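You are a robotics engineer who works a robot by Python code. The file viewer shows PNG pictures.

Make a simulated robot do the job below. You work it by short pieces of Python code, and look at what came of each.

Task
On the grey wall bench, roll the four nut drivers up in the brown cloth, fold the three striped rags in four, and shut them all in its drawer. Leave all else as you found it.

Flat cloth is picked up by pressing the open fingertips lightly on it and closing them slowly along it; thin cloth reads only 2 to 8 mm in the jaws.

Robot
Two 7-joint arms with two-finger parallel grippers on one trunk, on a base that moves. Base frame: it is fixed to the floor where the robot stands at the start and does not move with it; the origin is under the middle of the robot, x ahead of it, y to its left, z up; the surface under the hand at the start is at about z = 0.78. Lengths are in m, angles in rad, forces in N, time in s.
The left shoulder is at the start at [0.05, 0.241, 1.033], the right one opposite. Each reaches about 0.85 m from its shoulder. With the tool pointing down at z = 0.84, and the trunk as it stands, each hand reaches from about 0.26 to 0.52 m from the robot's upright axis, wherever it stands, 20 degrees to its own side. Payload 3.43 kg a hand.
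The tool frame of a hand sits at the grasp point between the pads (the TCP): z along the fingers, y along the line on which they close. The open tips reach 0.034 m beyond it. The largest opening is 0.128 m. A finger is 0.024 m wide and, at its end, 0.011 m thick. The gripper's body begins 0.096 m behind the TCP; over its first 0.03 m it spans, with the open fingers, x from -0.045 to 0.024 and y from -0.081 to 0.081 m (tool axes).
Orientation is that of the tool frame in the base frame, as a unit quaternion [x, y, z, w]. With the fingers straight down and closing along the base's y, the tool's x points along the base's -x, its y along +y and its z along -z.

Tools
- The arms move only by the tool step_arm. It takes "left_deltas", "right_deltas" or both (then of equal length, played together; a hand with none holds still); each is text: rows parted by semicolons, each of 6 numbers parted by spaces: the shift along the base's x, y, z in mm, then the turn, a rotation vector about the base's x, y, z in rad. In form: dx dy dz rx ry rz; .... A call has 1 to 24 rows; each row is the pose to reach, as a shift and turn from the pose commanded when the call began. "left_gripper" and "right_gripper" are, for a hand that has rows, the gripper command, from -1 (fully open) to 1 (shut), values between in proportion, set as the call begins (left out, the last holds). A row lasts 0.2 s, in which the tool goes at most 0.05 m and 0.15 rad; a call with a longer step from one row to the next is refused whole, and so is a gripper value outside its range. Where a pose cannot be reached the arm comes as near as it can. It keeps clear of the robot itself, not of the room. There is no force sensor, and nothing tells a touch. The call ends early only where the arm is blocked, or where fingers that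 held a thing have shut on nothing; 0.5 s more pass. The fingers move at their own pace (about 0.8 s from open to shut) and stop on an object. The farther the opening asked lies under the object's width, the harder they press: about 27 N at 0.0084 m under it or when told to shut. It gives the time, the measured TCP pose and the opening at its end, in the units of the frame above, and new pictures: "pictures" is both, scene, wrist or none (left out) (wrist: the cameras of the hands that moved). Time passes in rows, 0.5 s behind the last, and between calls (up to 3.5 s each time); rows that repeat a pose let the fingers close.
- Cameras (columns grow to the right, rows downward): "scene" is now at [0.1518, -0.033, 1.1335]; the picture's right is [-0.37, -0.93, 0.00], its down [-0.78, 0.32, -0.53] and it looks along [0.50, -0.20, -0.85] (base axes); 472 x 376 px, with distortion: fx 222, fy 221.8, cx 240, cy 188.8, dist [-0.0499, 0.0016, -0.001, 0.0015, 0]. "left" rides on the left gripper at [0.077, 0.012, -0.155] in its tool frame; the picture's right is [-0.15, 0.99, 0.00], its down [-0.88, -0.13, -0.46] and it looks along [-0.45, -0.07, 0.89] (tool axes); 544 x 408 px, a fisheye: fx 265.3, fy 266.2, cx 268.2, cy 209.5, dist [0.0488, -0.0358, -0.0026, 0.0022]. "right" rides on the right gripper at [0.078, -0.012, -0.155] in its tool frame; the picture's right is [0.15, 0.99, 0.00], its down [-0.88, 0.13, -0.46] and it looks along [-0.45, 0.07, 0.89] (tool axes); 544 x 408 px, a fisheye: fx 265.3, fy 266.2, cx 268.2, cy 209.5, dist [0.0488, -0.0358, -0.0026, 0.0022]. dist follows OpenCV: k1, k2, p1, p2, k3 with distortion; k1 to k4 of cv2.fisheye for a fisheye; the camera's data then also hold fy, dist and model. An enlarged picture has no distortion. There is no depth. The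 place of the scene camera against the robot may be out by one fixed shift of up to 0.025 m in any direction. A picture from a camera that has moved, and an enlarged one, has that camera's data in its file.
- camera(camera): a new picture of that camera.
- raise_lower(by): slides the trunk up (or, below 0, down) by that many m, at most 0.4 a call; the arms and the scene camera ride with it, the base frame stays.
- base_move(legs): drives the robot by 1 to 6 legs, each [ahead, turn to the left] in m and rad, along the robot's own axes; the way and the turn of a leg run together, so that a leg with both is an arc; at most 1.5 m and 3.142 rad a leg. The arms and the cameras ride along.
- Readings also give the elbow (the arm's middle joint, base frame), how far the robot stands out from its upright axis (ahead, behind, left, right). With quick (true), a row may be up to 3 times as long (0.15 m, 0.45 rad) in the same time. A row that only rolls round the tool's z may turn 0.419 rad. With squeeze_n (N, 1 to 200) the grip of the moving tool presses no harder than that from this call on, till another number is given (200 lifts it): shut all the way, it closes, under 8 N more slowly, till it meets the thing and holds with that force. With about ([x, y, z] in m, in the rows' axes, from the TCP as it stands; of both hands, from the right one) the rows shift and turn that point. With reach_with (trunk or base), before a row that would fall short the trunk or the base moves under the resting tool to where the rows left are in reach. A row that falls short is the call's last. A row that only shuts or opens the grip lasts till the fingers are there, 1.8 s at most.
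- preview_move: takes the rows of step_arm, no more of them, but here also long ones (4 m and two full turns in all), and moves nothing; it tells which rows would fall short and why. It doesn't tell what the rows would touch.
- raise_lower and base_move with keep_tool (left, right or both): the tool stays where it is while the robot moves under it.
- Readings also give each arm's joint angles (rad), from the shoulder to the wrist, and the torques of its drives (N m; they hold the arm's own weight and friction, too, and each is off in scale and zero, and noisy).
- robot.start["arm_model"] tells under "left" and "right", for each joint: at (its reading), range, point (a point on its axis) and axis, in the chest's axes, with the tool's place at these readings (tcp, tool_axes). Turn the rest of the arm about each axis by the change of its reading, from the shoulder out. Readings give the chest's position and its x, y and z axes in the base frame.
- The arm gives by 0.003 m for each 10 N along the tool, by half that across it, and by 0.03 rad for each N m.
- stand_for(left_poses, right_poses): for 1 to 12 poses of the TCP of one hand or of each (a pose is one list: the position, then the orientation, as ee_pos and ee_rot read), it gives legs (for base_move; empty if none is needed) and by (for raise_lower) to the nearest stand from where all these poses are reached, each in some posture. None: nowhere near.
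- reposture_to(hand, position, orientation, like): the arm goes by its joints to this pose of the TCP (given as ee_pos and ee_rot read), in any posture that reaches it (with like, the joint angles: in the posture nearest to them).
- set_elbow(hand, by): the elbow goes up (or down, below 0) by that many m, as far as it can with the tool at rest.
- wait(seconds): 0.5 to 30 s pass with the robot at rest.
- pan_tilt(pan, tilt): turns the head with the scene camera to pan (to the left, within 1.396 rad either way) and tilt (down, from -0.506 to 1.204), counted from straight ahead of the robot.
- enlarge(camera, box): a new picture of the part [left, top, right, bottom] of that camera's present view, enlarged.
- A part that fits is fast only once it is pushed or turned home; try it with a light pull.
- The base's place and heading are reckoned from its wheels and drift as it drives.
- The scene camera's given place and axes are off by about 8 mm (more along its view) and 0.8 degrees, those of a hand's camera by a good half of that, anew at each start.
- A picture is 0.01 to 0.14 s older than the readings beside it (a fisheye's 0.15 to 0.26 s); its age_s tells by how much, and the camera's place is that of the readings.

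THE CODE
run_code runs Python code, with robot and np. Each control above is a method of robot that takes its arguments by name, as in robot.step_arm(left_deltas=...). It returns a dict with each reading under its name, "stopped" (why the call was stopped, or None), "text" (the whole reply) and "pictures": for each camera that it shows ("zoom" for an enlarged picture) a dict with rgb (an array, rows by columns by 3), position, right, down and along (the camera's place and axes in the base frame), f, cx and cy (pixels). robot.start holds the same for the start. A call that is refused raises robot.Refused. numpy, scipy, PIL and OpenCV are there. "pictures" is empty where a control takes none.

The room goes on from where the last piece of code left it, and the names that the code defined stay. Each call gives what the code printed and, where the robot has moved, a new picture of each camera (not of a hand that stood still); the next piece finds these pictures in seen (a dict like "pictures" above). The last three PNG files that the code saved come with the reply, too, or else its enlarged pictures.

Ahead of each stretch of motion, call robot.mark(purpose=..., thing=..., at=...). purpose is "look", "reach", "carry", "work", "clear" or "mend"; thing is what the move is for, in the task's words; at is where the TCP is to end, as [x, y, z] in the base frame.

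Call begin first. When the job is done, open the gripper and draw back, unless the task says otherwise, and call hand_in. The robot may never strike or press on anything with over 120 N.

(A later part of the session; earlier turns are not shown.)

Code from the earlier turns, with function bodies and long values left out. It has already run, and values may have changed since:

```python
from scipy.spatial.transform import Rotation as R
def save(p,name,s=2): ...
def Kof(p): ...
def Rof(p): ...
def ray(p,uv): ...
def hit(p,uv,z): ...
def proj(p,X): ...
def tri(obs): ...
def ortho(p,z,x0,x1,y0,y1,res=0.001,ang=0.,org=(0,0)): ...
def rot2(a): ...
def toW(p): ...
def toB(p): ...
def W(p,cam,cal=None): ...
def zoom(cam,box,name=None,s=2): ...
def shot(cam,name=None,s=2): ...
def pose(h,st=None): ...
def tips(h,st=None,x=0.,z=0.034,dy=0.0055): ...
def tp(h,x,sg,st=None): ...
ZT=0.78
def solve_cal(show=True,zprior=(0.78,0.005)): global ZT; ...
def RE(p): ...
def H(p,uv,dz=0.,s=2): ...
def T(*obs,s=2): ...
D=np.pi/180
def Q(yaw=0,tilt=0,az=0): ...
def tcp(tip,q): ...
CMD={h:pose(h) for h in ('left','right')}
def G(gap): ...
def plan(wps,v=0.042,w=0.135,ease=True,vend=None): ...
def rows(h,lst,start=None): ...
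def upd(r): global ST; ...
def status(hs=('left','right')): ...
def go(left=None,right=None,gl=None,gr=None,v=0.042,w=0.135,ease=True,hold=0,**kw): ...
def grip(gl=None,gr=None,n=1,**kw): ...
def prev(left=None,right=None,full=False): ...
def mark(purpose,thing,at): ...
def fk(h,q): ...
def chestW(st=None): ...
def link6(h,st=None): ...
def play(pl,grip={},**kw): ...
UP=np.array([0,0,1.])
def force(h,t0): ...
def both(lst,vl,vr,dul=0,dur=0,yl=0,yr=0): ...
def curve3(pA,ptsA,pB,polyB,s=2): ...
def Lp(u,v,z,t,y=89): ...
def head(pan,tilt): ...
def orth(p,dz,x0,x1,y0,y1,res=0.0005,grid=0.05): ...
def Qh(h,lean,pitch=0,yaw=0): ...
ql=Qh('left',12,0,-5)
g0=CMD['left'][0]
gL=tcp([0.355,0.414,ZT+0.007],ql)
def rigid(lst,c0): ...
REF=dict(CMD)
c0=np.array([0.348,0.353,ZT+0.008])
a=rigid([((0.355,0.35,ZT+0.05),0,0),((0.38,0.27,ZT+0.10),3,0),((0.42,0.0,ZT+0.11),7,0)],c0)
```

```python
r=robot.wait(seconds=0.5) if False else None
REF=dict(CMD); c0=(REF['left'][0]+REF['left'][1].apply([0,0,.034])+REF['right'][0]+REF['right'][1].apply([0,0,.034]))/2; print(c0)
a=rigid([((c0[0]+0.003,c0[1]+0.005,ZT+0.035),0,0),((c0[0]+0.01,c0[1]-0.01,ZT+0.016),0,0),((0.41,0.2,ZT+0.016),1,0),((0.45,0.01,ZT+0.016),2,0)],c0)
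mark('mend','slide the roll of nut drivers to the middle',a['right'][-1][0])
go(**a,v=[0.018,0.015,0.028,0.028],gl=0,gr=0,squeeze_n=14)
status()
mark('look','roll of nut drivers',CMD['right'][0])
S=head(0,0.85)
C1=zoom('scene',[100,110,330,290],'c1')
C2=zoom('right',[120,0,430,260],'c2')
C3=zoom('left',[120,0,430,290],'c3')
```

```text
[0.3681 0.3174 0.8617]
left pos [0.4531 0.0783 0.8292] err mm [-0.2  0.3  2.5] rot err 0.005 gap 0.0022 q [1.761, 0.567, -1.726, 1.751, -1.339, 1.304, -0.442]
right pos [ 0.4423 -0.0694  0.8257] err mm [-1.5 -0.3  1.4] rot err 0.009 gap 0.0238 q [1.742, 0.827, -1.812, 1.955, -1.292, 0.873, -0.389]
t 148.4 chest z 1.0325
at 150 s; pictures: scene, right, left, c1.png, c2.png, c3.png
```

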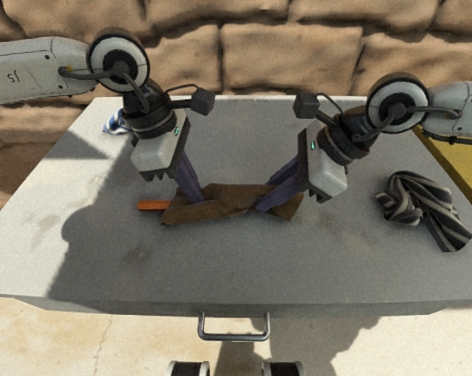

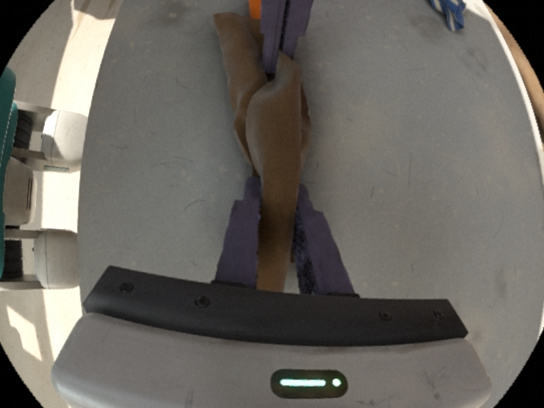

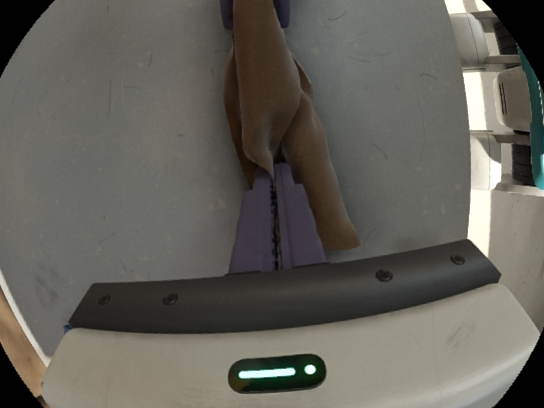

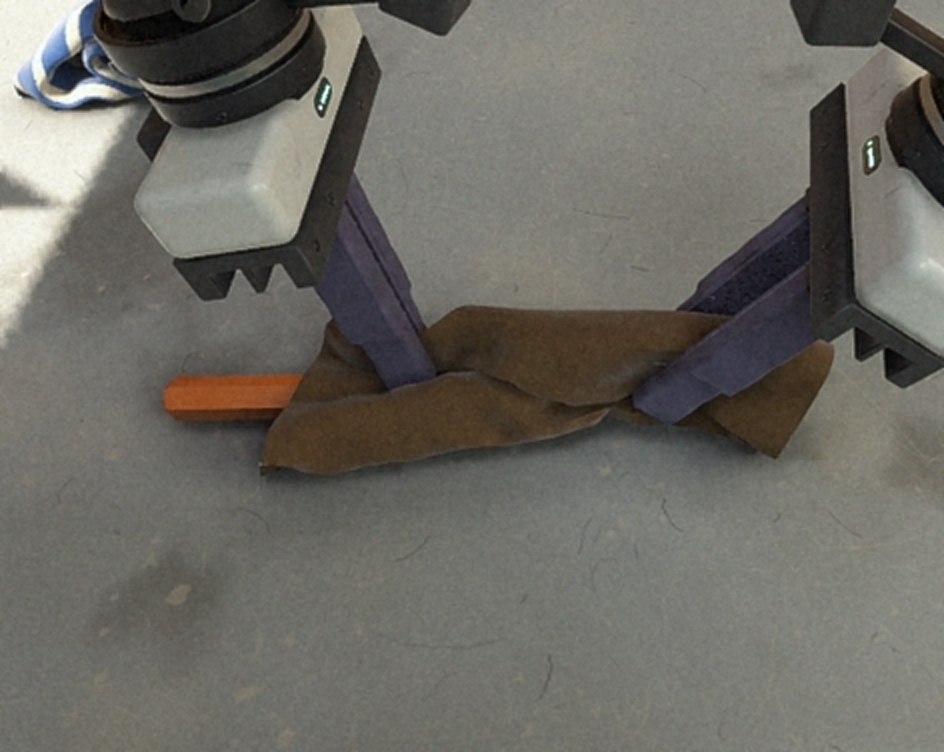

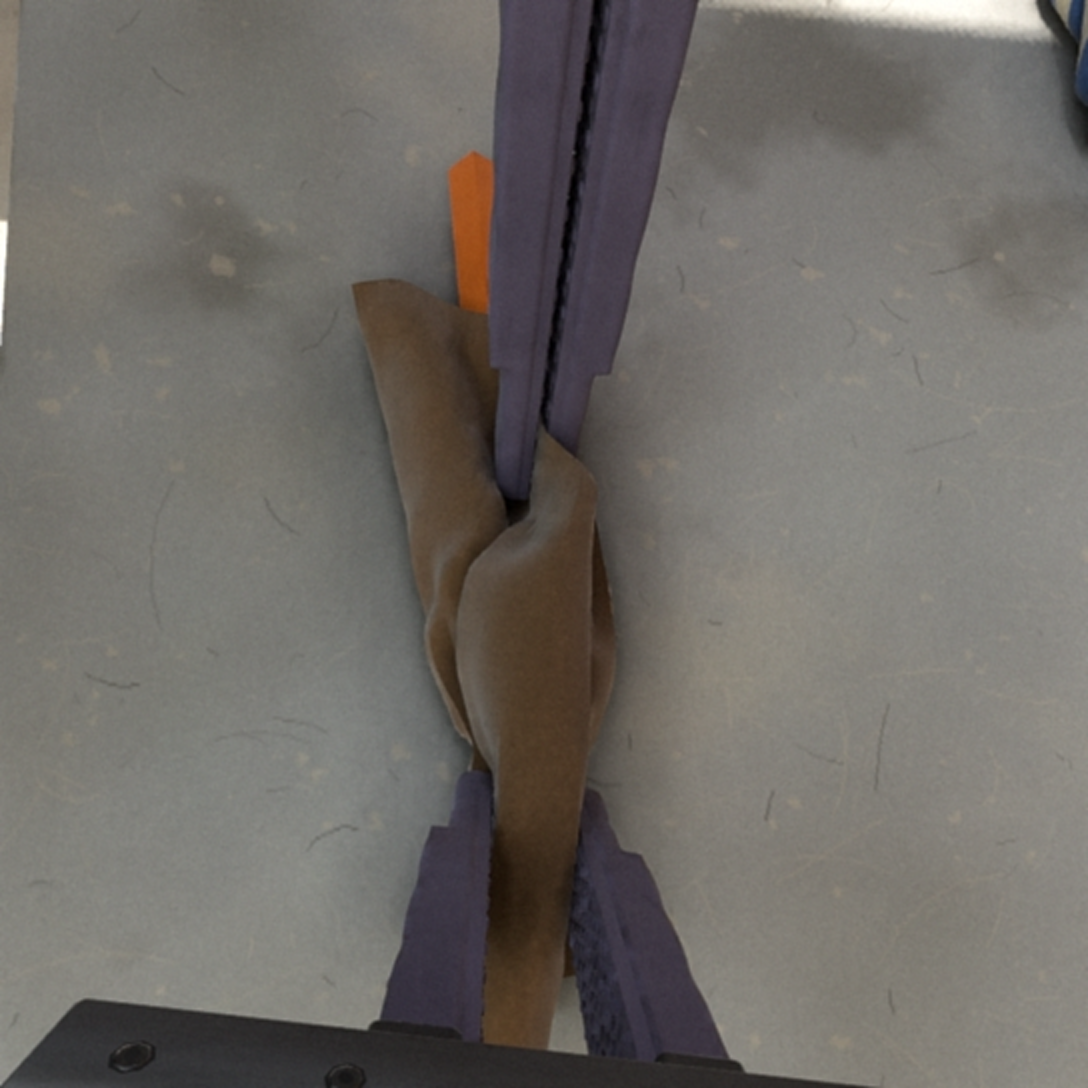

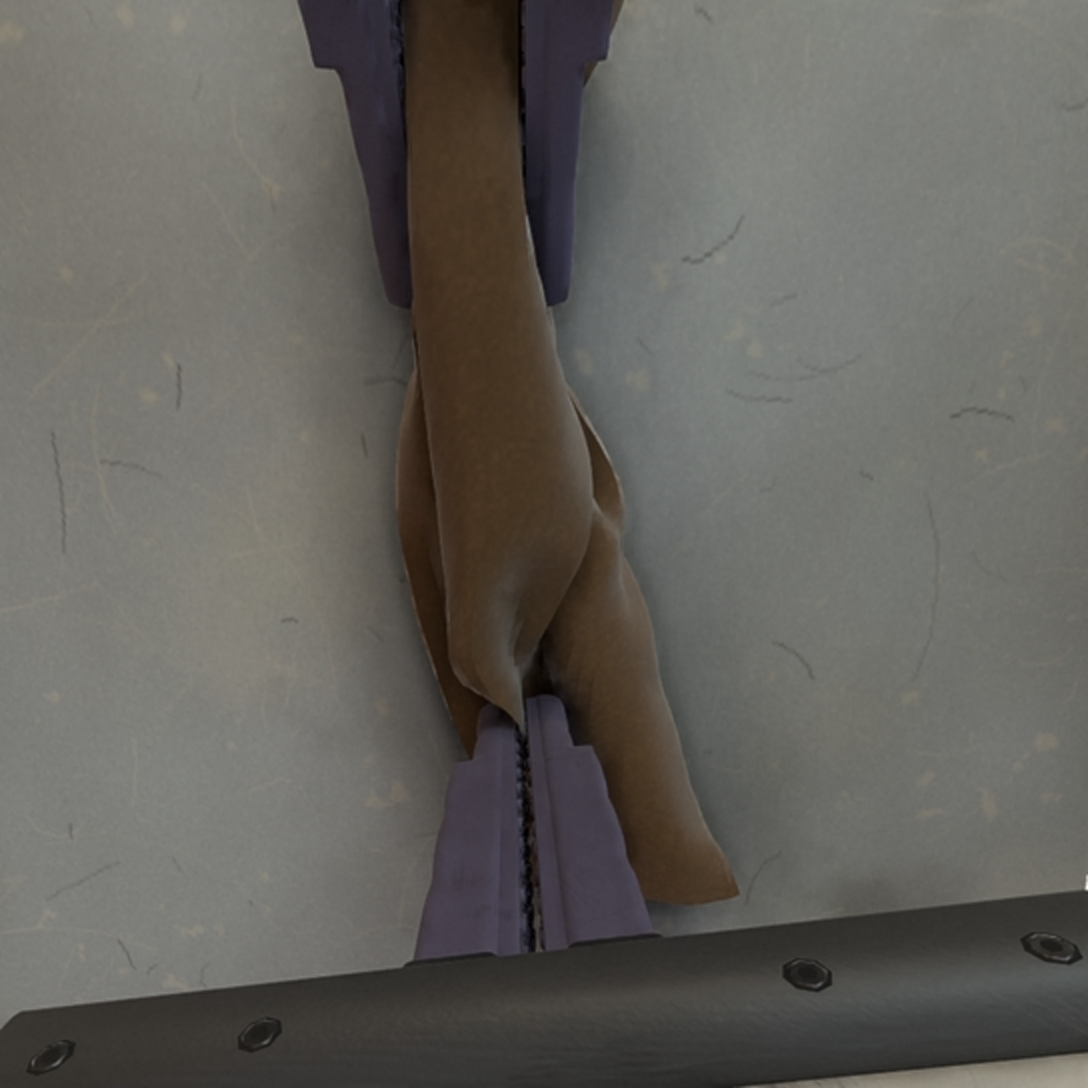

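```python
mark('clear','brown cloth',CMD['right'][0]+0.06*UP)
grip(gl=0.03,gr=0.05,squeeze_n=200)
pL,qL=CMD['left'];pR,qR=CMD['right']
go(left=[(pL+[0,0.01,0.045],qL),(tcp([0.41,0.16,ZT+0.08],Q(40)),Q(40))],right=[(pR+[0,-0.025,0.04],qR),(tcp([0.47,-0.15,ZT+0.08],Q(-90,15,90)),Q(-90,15,90))],gl=0.04,gr=0.04,v=0.035)
status()
C1=zoom('scene',[120,140,330,270],'c1')
C2=zoom('right',[120,0,430,260],'c2')
C3=zoom('left',[120,0,430,290],'c3')
```

```text
left pos [0.4103 0.1603 0.8924] err mm [ 0.3  0.3 -0.2] rot err 0.004 gap 0.04 q [1.888, 0.717, -1.644, 1.922, -1.299, 1.62, -1.239]
right pos [ 0.4691 -0.1598  0.8926] err mm [-0.9 -1.   1.2] rot err 0.004 gap 0.0396 q [1.929, 0.791, -1.775, 1.723, -1.155, 1.377, -0.674]
t 153.4 chest z 1.0334
at 153 s; pictures: scene, right, left, c1.png, c2.png, c3.png
```

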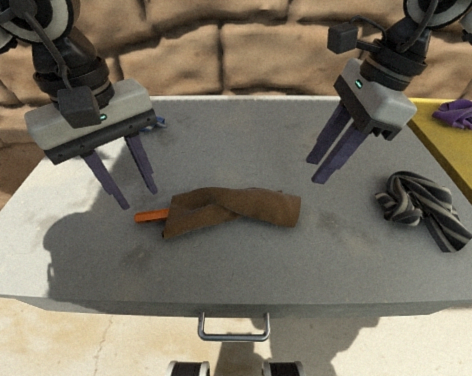

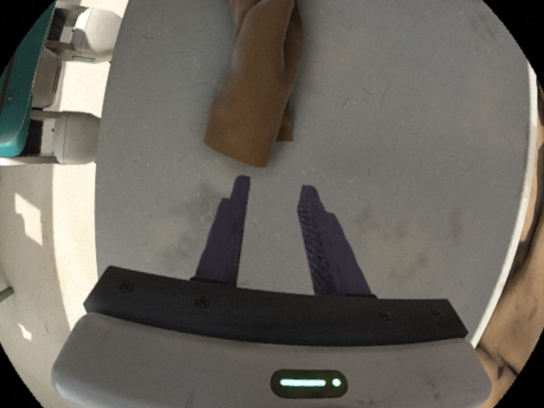

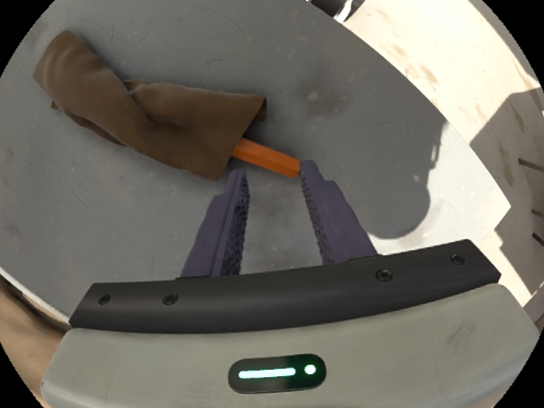

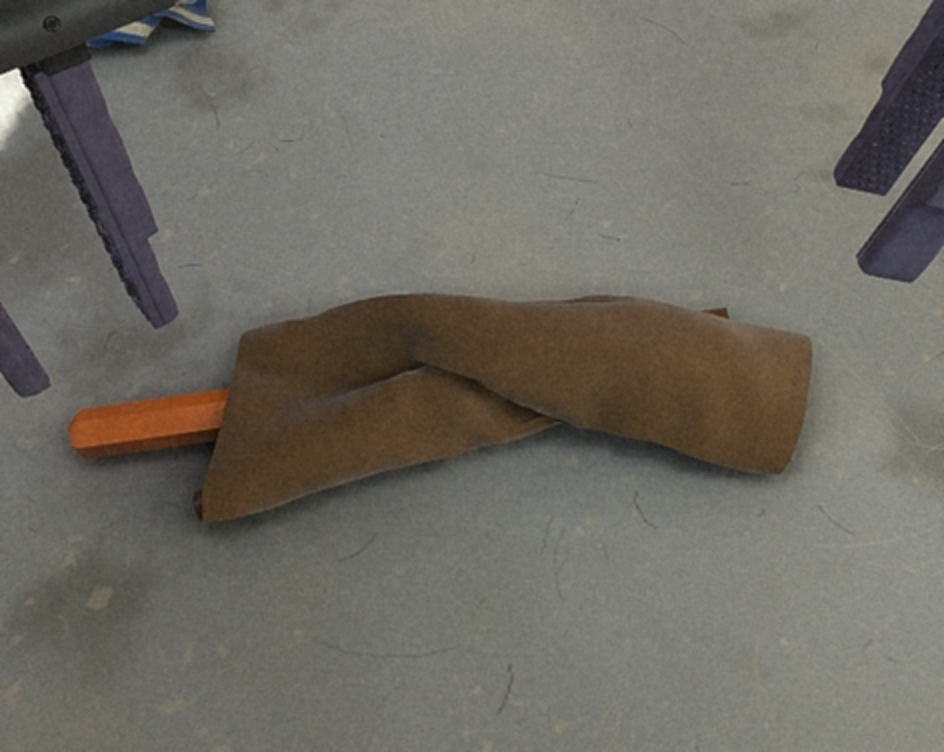

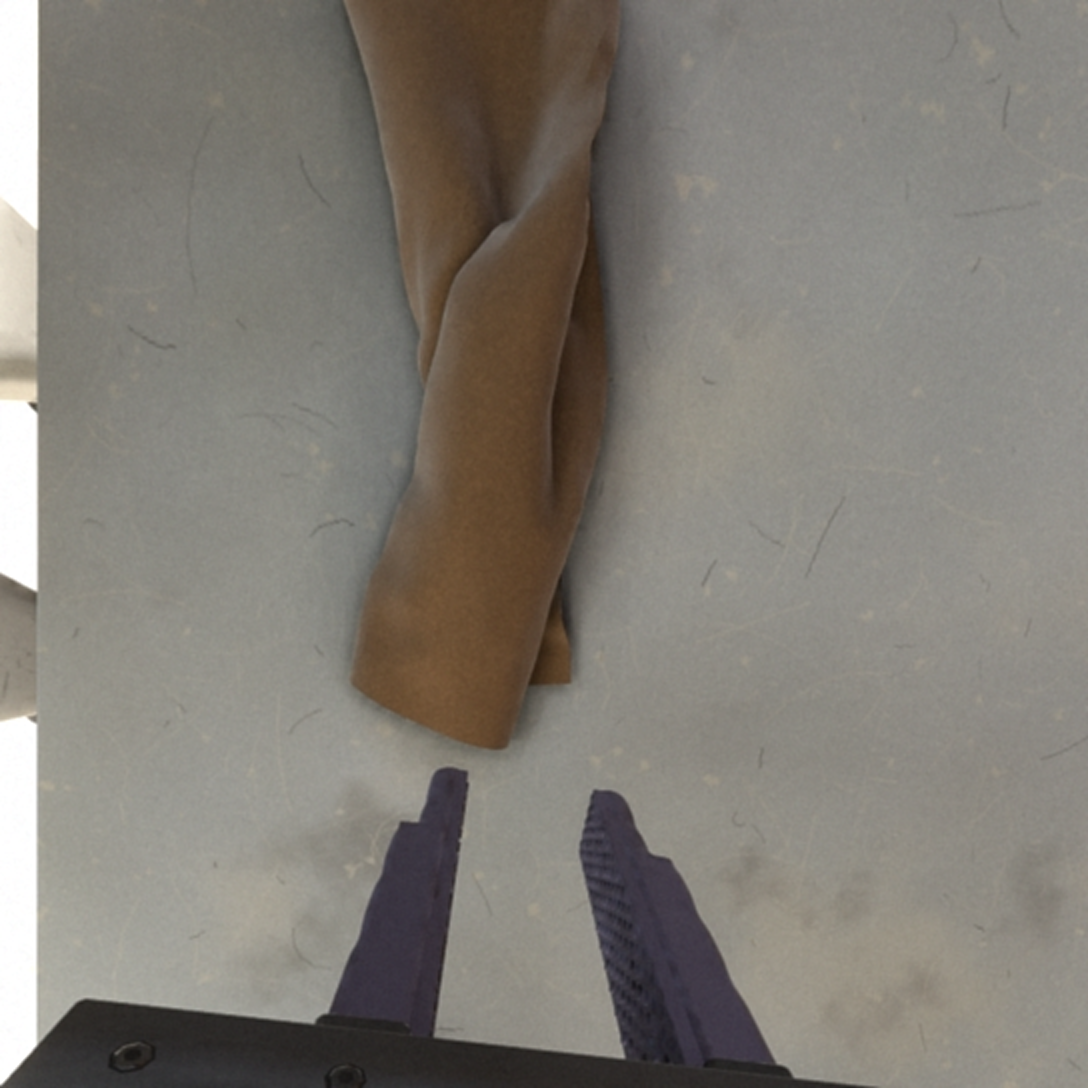

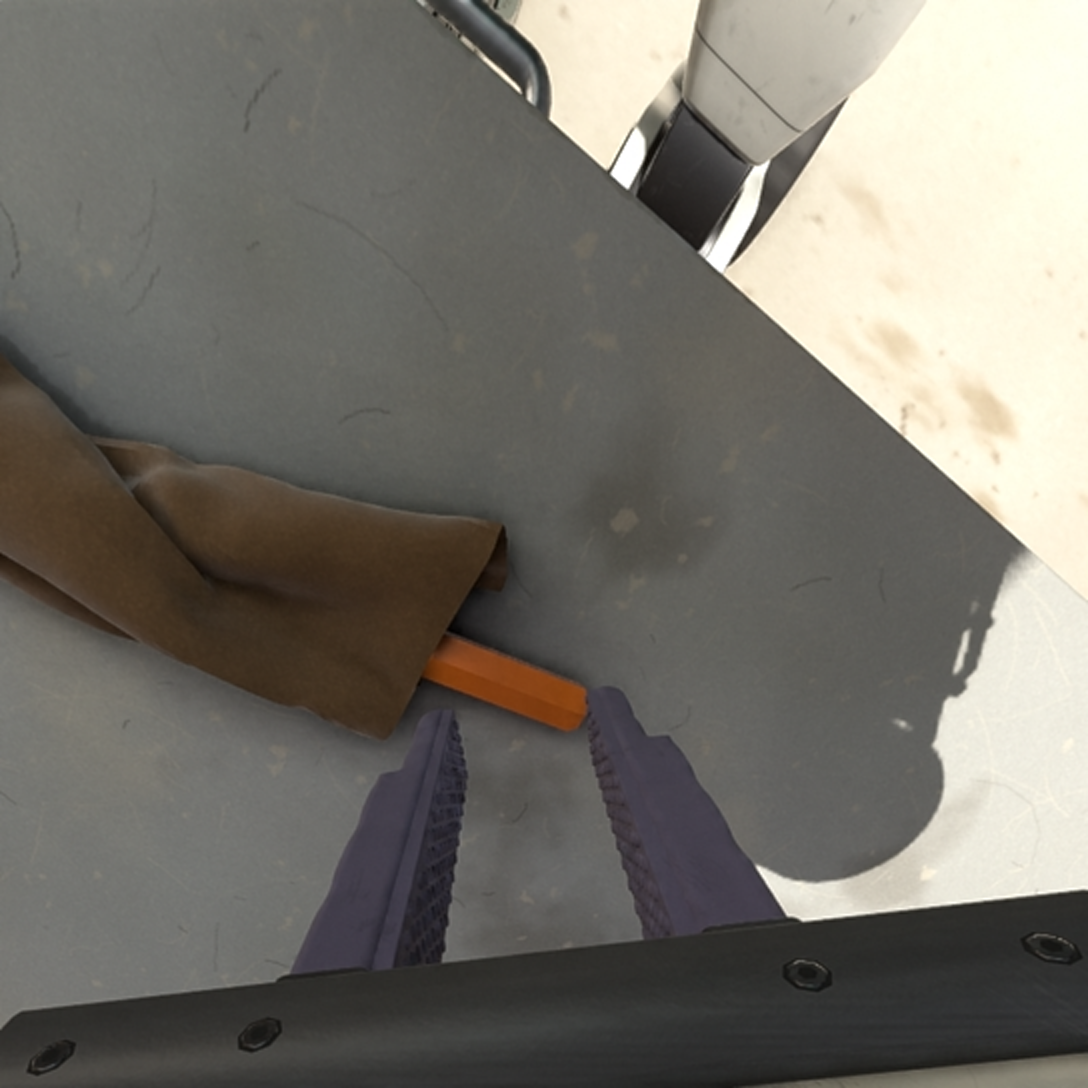

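```python
print(T((C1,(205,520)),(C3,(503,523))),T((C1,(243,334)),(C3,(388,738))),T((C1,(726,309)),(C2,(571,683))))
save(np.vstack([orth(C3,0.012,0.32,0.52,-0.15,0.22),orth(C1,0.012,0.32,0.52,-0.15,0.22)]),'o',1)
C4=zoom('left',[215,75,300,160],'c4')
```

```text
(array([0.3665, 0.1245, 0.7952]), [0.000737182526748702, 0.0007371825267485974]) (array([0.4621, 0.1272, 0.7967]), [0.00018884554116710178, 0.00018884554116705888]) (array([ 0.4894, -0.1023,  0.7812]), [0.00023458313454095126, 0.00023458313454098148])
at 153 s; pictures: o.png, c4.png
```

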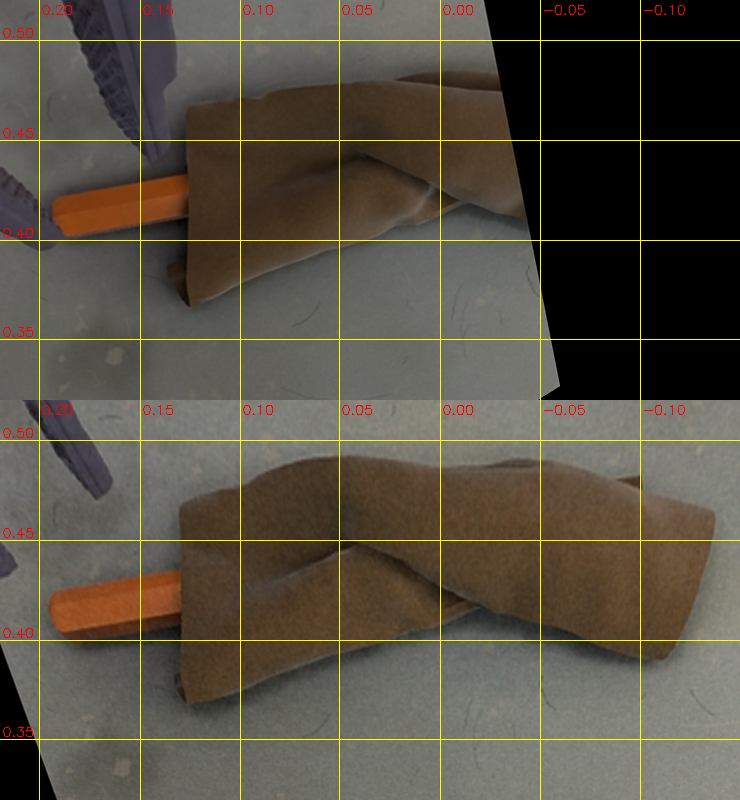

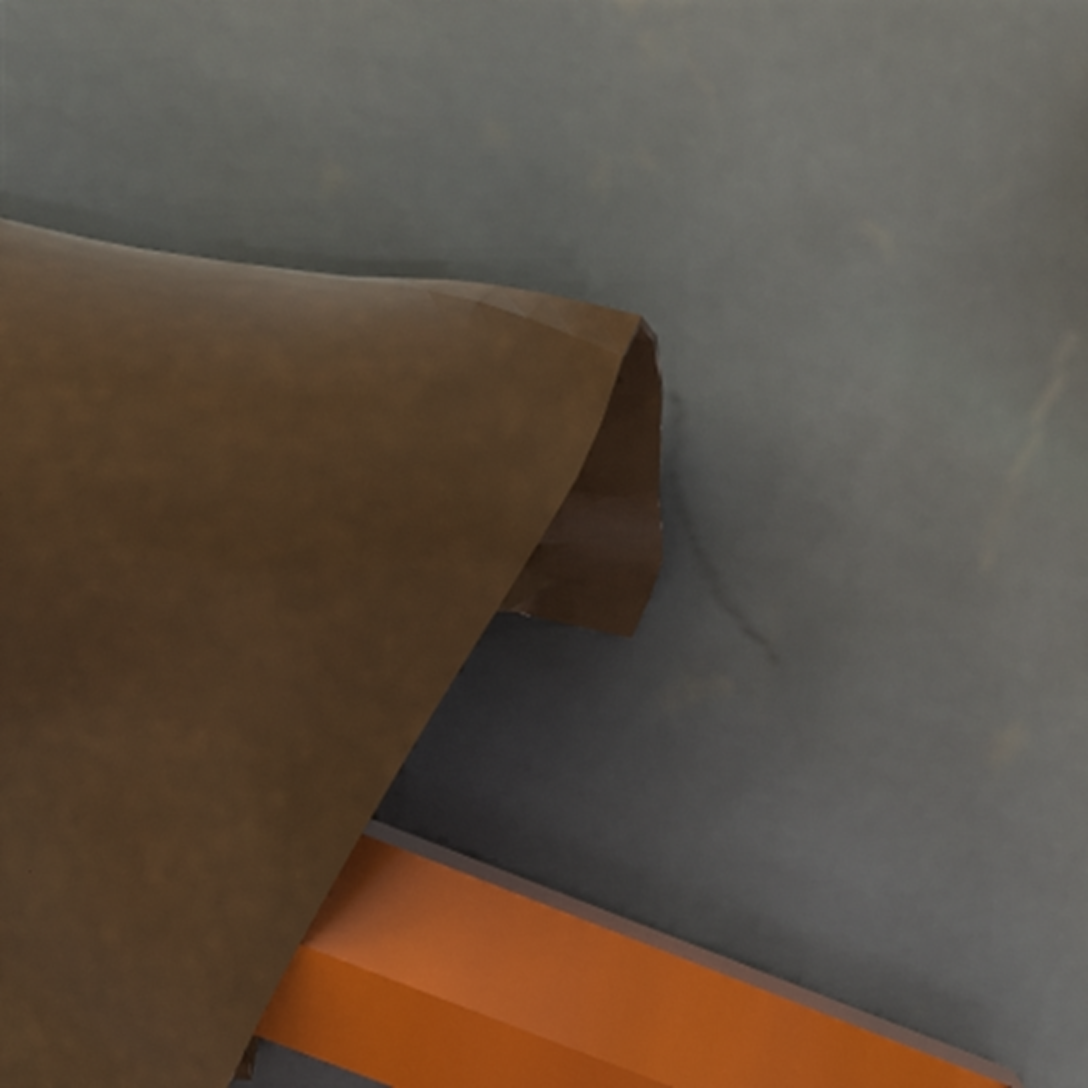

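```python
g=Lp(0.373,0.122,0.005,0,95)
mark('mend','unwind the brown cloth by its outer corner',g[0])
go(left=[Lp(0.373,0.123,0.04,0,95),g],gl=0.036,v=[0.035,0.015])
grip(gl=0,squeeze_n=14); status(['left'])
go(left=[Lp(0.37,0.125,0.06,0,90),Lp(0.41,0.13,0.14,0,70),Lp(0.47,0.13,0.19,0,50)],v=0.02,gl=0,squeeze_n=200)
status(['left'])
C1=zoom('scene',[110,70,350,270],'c1')
C2=zoom('right',[120,0,430,260],'c2')
```

```text
left pos [0.3731 0.1216 0.8179] err mm [ 0.1 -0.4  0.3] rot err 0.006 gap 0.0022 q [1.836, 0.634, -1.794, 2.073, -1.417, 1.414, -0.079]
t 157.8 chest z 1.0333
left pos [0.4693 0.1299 1.0024] err mm [-0.7 -0.1 -0.2] rot err 0.002 gap 0.0022 q [2.014, 0.478, -1.548, 1.463, -1.197, 1.831, -1.232]
t 161.0 chest z 1.032
at 162 s; pictures: scene, left, c1.png, c2.png
```

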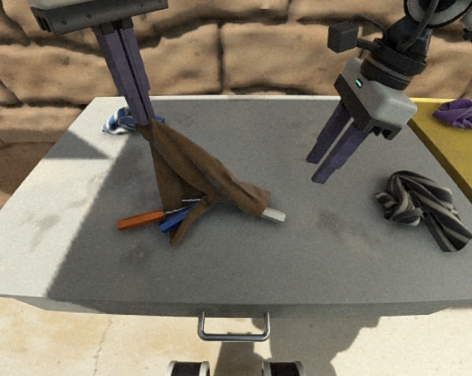

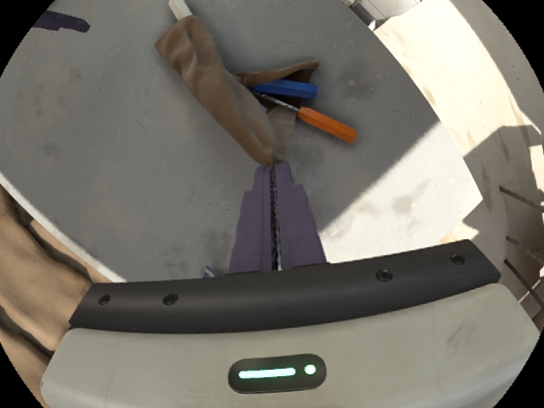

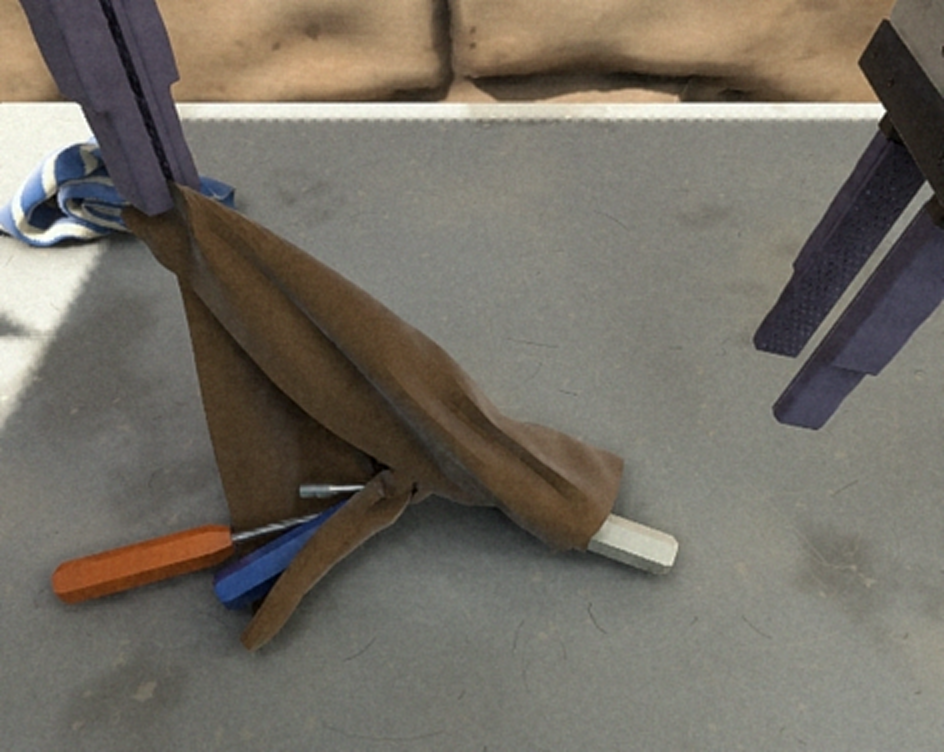

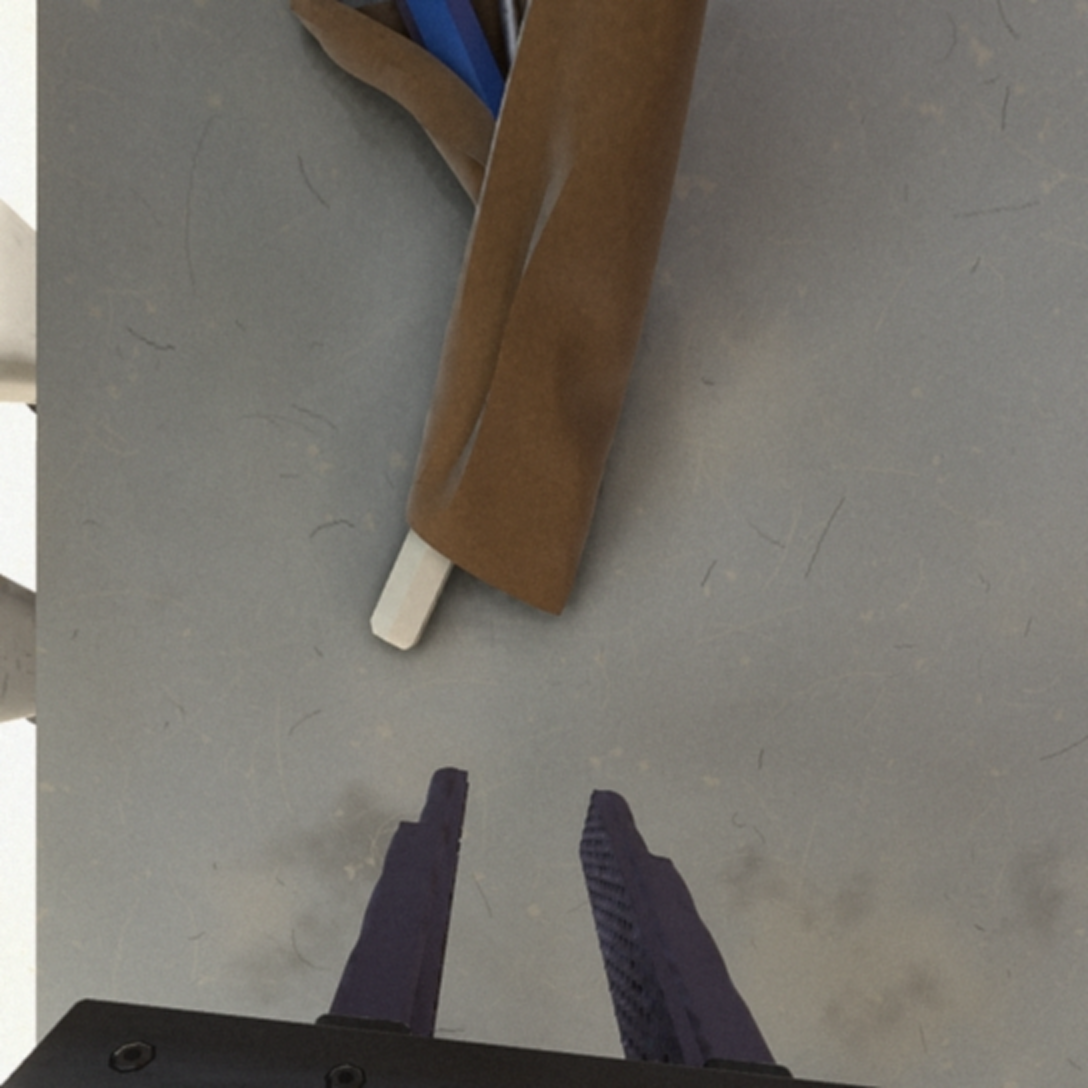

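```python
path=[Lp(0.50,0.11,0.25,20,40),Lp(0.53,0.08,0.31,40,30),Lp(0.56,0.06,0.37,55,20)]
mark('mend','lift the brown cloth off the nut drivers',path[-1][0])
go(left=path,v=0.016)
status(['left'])
S=shot('scene')
C1=zoom('scene',[100,0,380,280],'c1')
C2=zoom('right',[120,0,430,260],'c2')
```

```text
left pos [0.5317 0.0597 1.1682] err mm [-0.5 -0.3  0.1] rot err 0.004 gap 0.0022 q [2.288, 0.391, -1.524, 1.684, -1.799, 1.546, -1.499]
t 164.9 chest z 1.0323
at 166 s; pictures: scene, left, c1.png, c2.png
```

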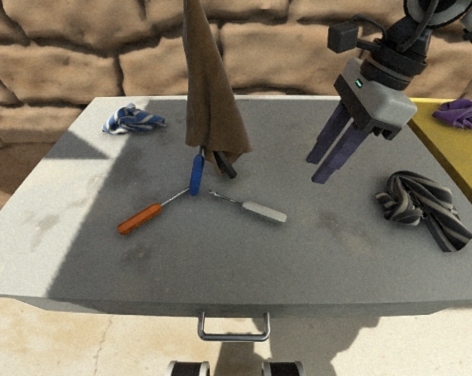

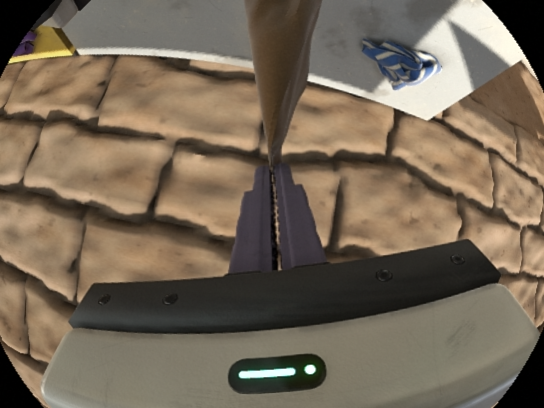

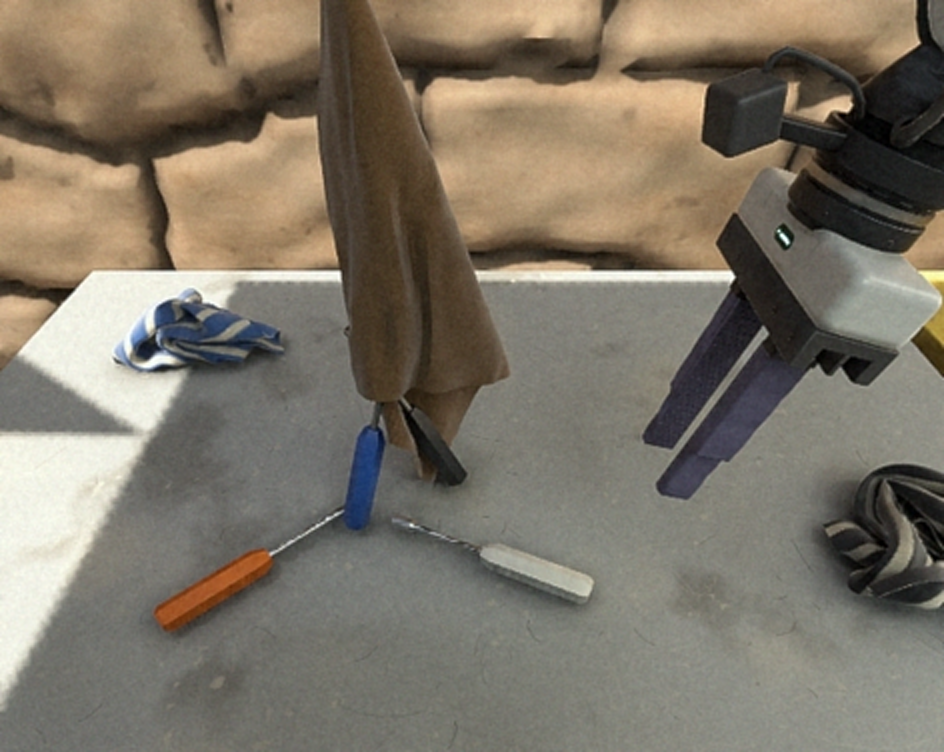

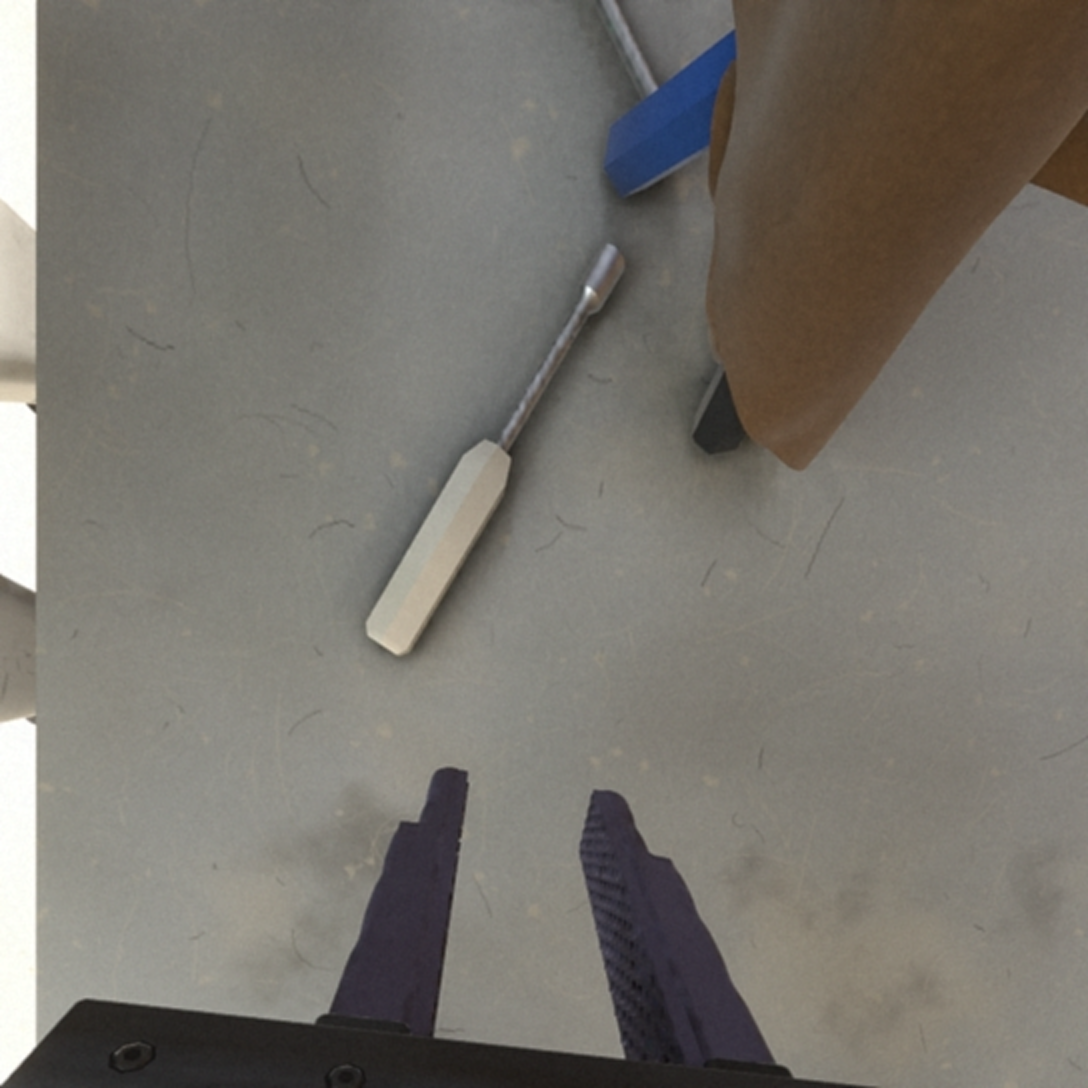

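```python
path=[Lp(0.57,0.15,0.33,55,20),Lp(0.57,0.28,0.29,50,20),Lp(0.55,0.42,0.30,45,20)]
mark('mend','draw the brown cloth off the nut drivers',path[-1][0])
go(left=path,v=0.02)
status(['left'])
C1=zoom('scene',[20,40,320,280],'c1')
```

```text
left pos [0.5258 0.4197 1.1026] err mm [-0.2 -0.3 -0. ] rot err 0.006 gap 0.0022 q [2.196, 1.272, -1.536, 1.724, -1.634, 1.456, -2.339]
t 170.6 chest z 1.0325
at 171 s; pictures: scene, left, c1.png
```

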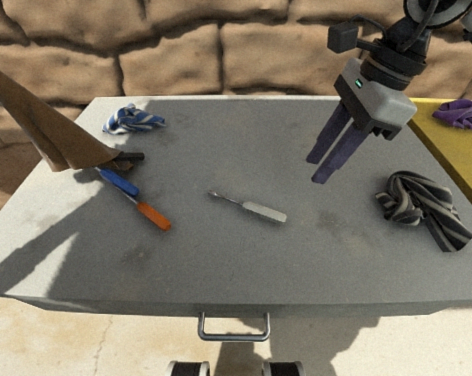

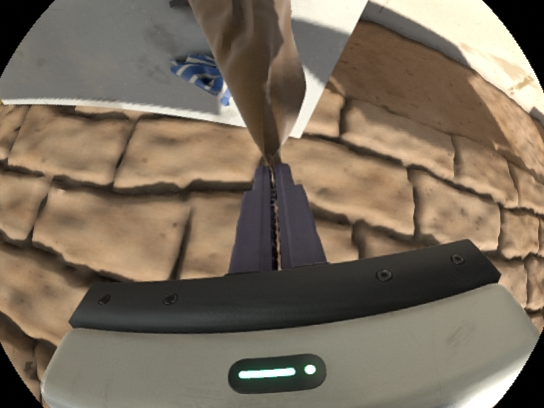

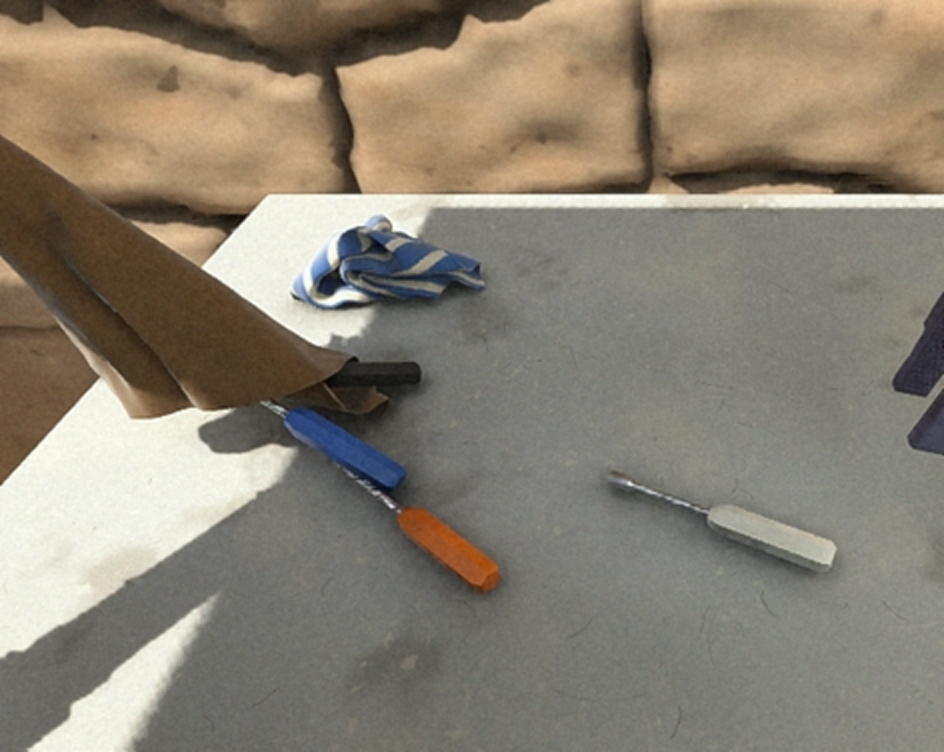

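```python
C1=zoom('scene',[40,125,160,215],'c1')
C3=zoom('left',[150,0,350,150],'c3')
C2=zoom('right',[250,0,420,80],'c2')
```

```text
at 173 s; pictures: c1.png, c3.png, c2.png
```

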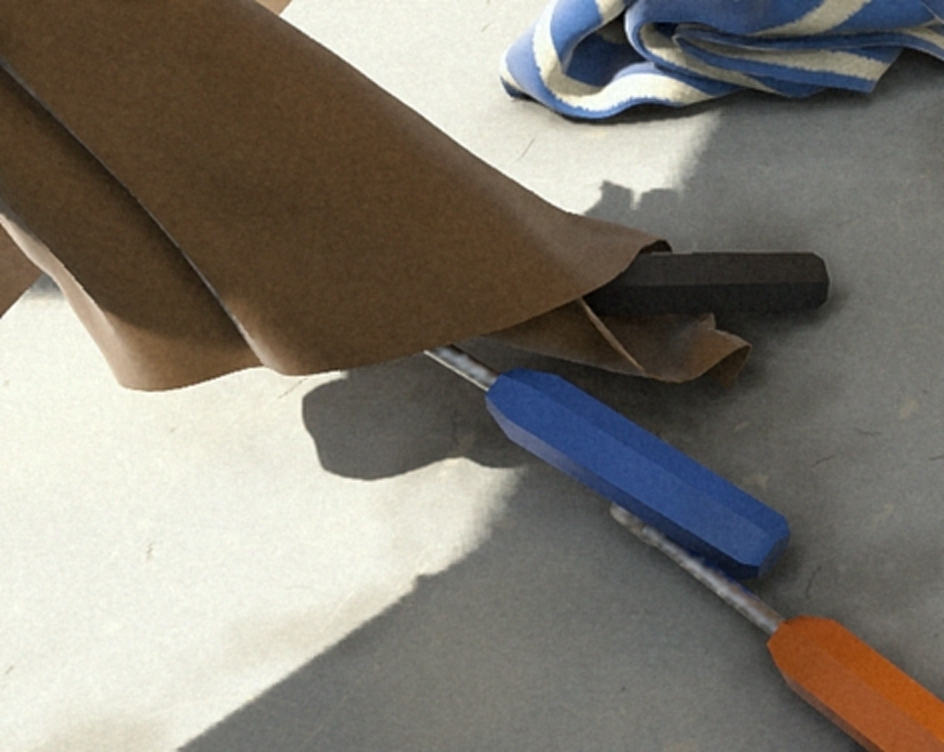

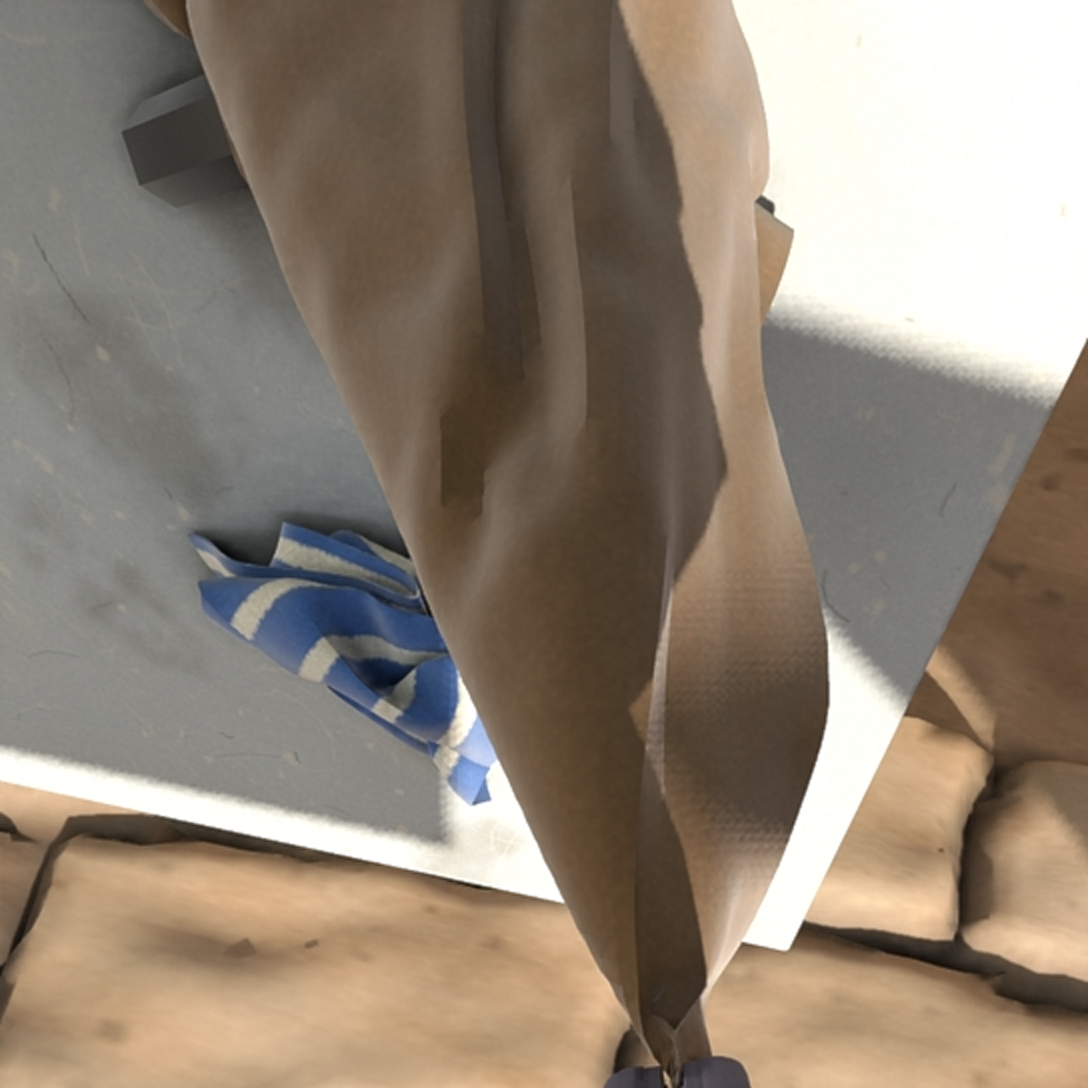

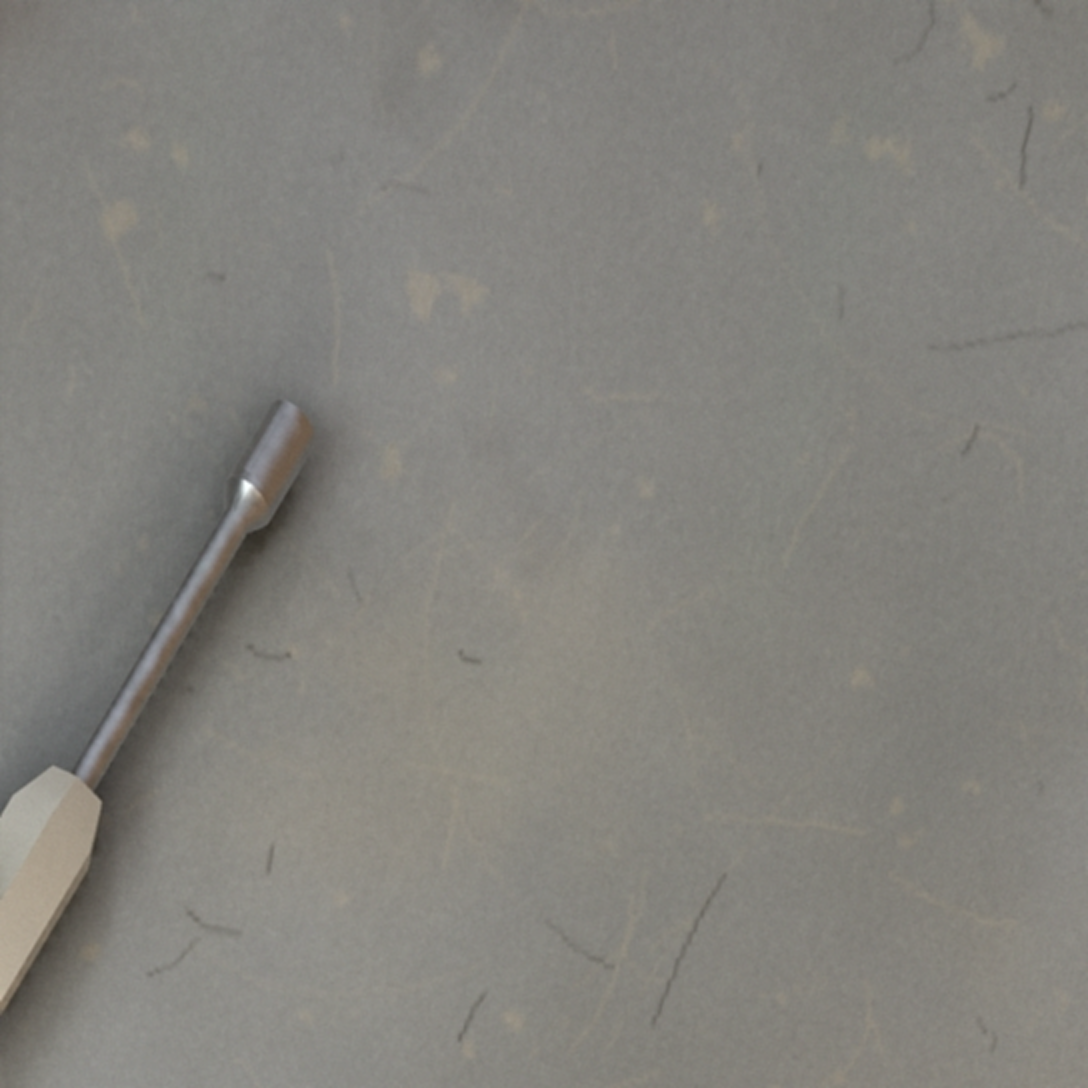

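```python
b=H(C1,(770,548),0.011)[0];print(b,H(C1,(500,385),0.02),H(C1,(500,385),0.04),H(C1,(822,280),0.011))
qb=Q(-135,45,45)
pre=tcp([b[0]-0.03,b[1]-0.03,ZT+0.075],qb)
prev(right=[(pre,qb)])
mark('mend','blue nut driver caught in the cloth',pre)
go(right=[(tcp([0.45,0.0,ZT+0.09],Q(-110,35,70)),Q(-110,35,70)),(pre,qb)],gr=0.045)
status(['right'])
C2=zoom('right',[150,20,420,260],'c2')
```

```text
[0.476  0.2089 0.7896] [[0.5349 0.308  0.7986]] [[0.5144 0.2896 0.8186]] [[0.5944 0.2277 0.7896]]
every row is in reach
right pos [0.4276 0.1613 0.8785] err mm [-1.4 -0.6  0.9] rot err 0.004 gap 0.0446 q [1.911, 0.075, -1.815, 1.913, -2.119, 0.932, 1.361]
t 174.9 chest z 1.0326
at 175 s; pictures: scene, right, c2.png
```

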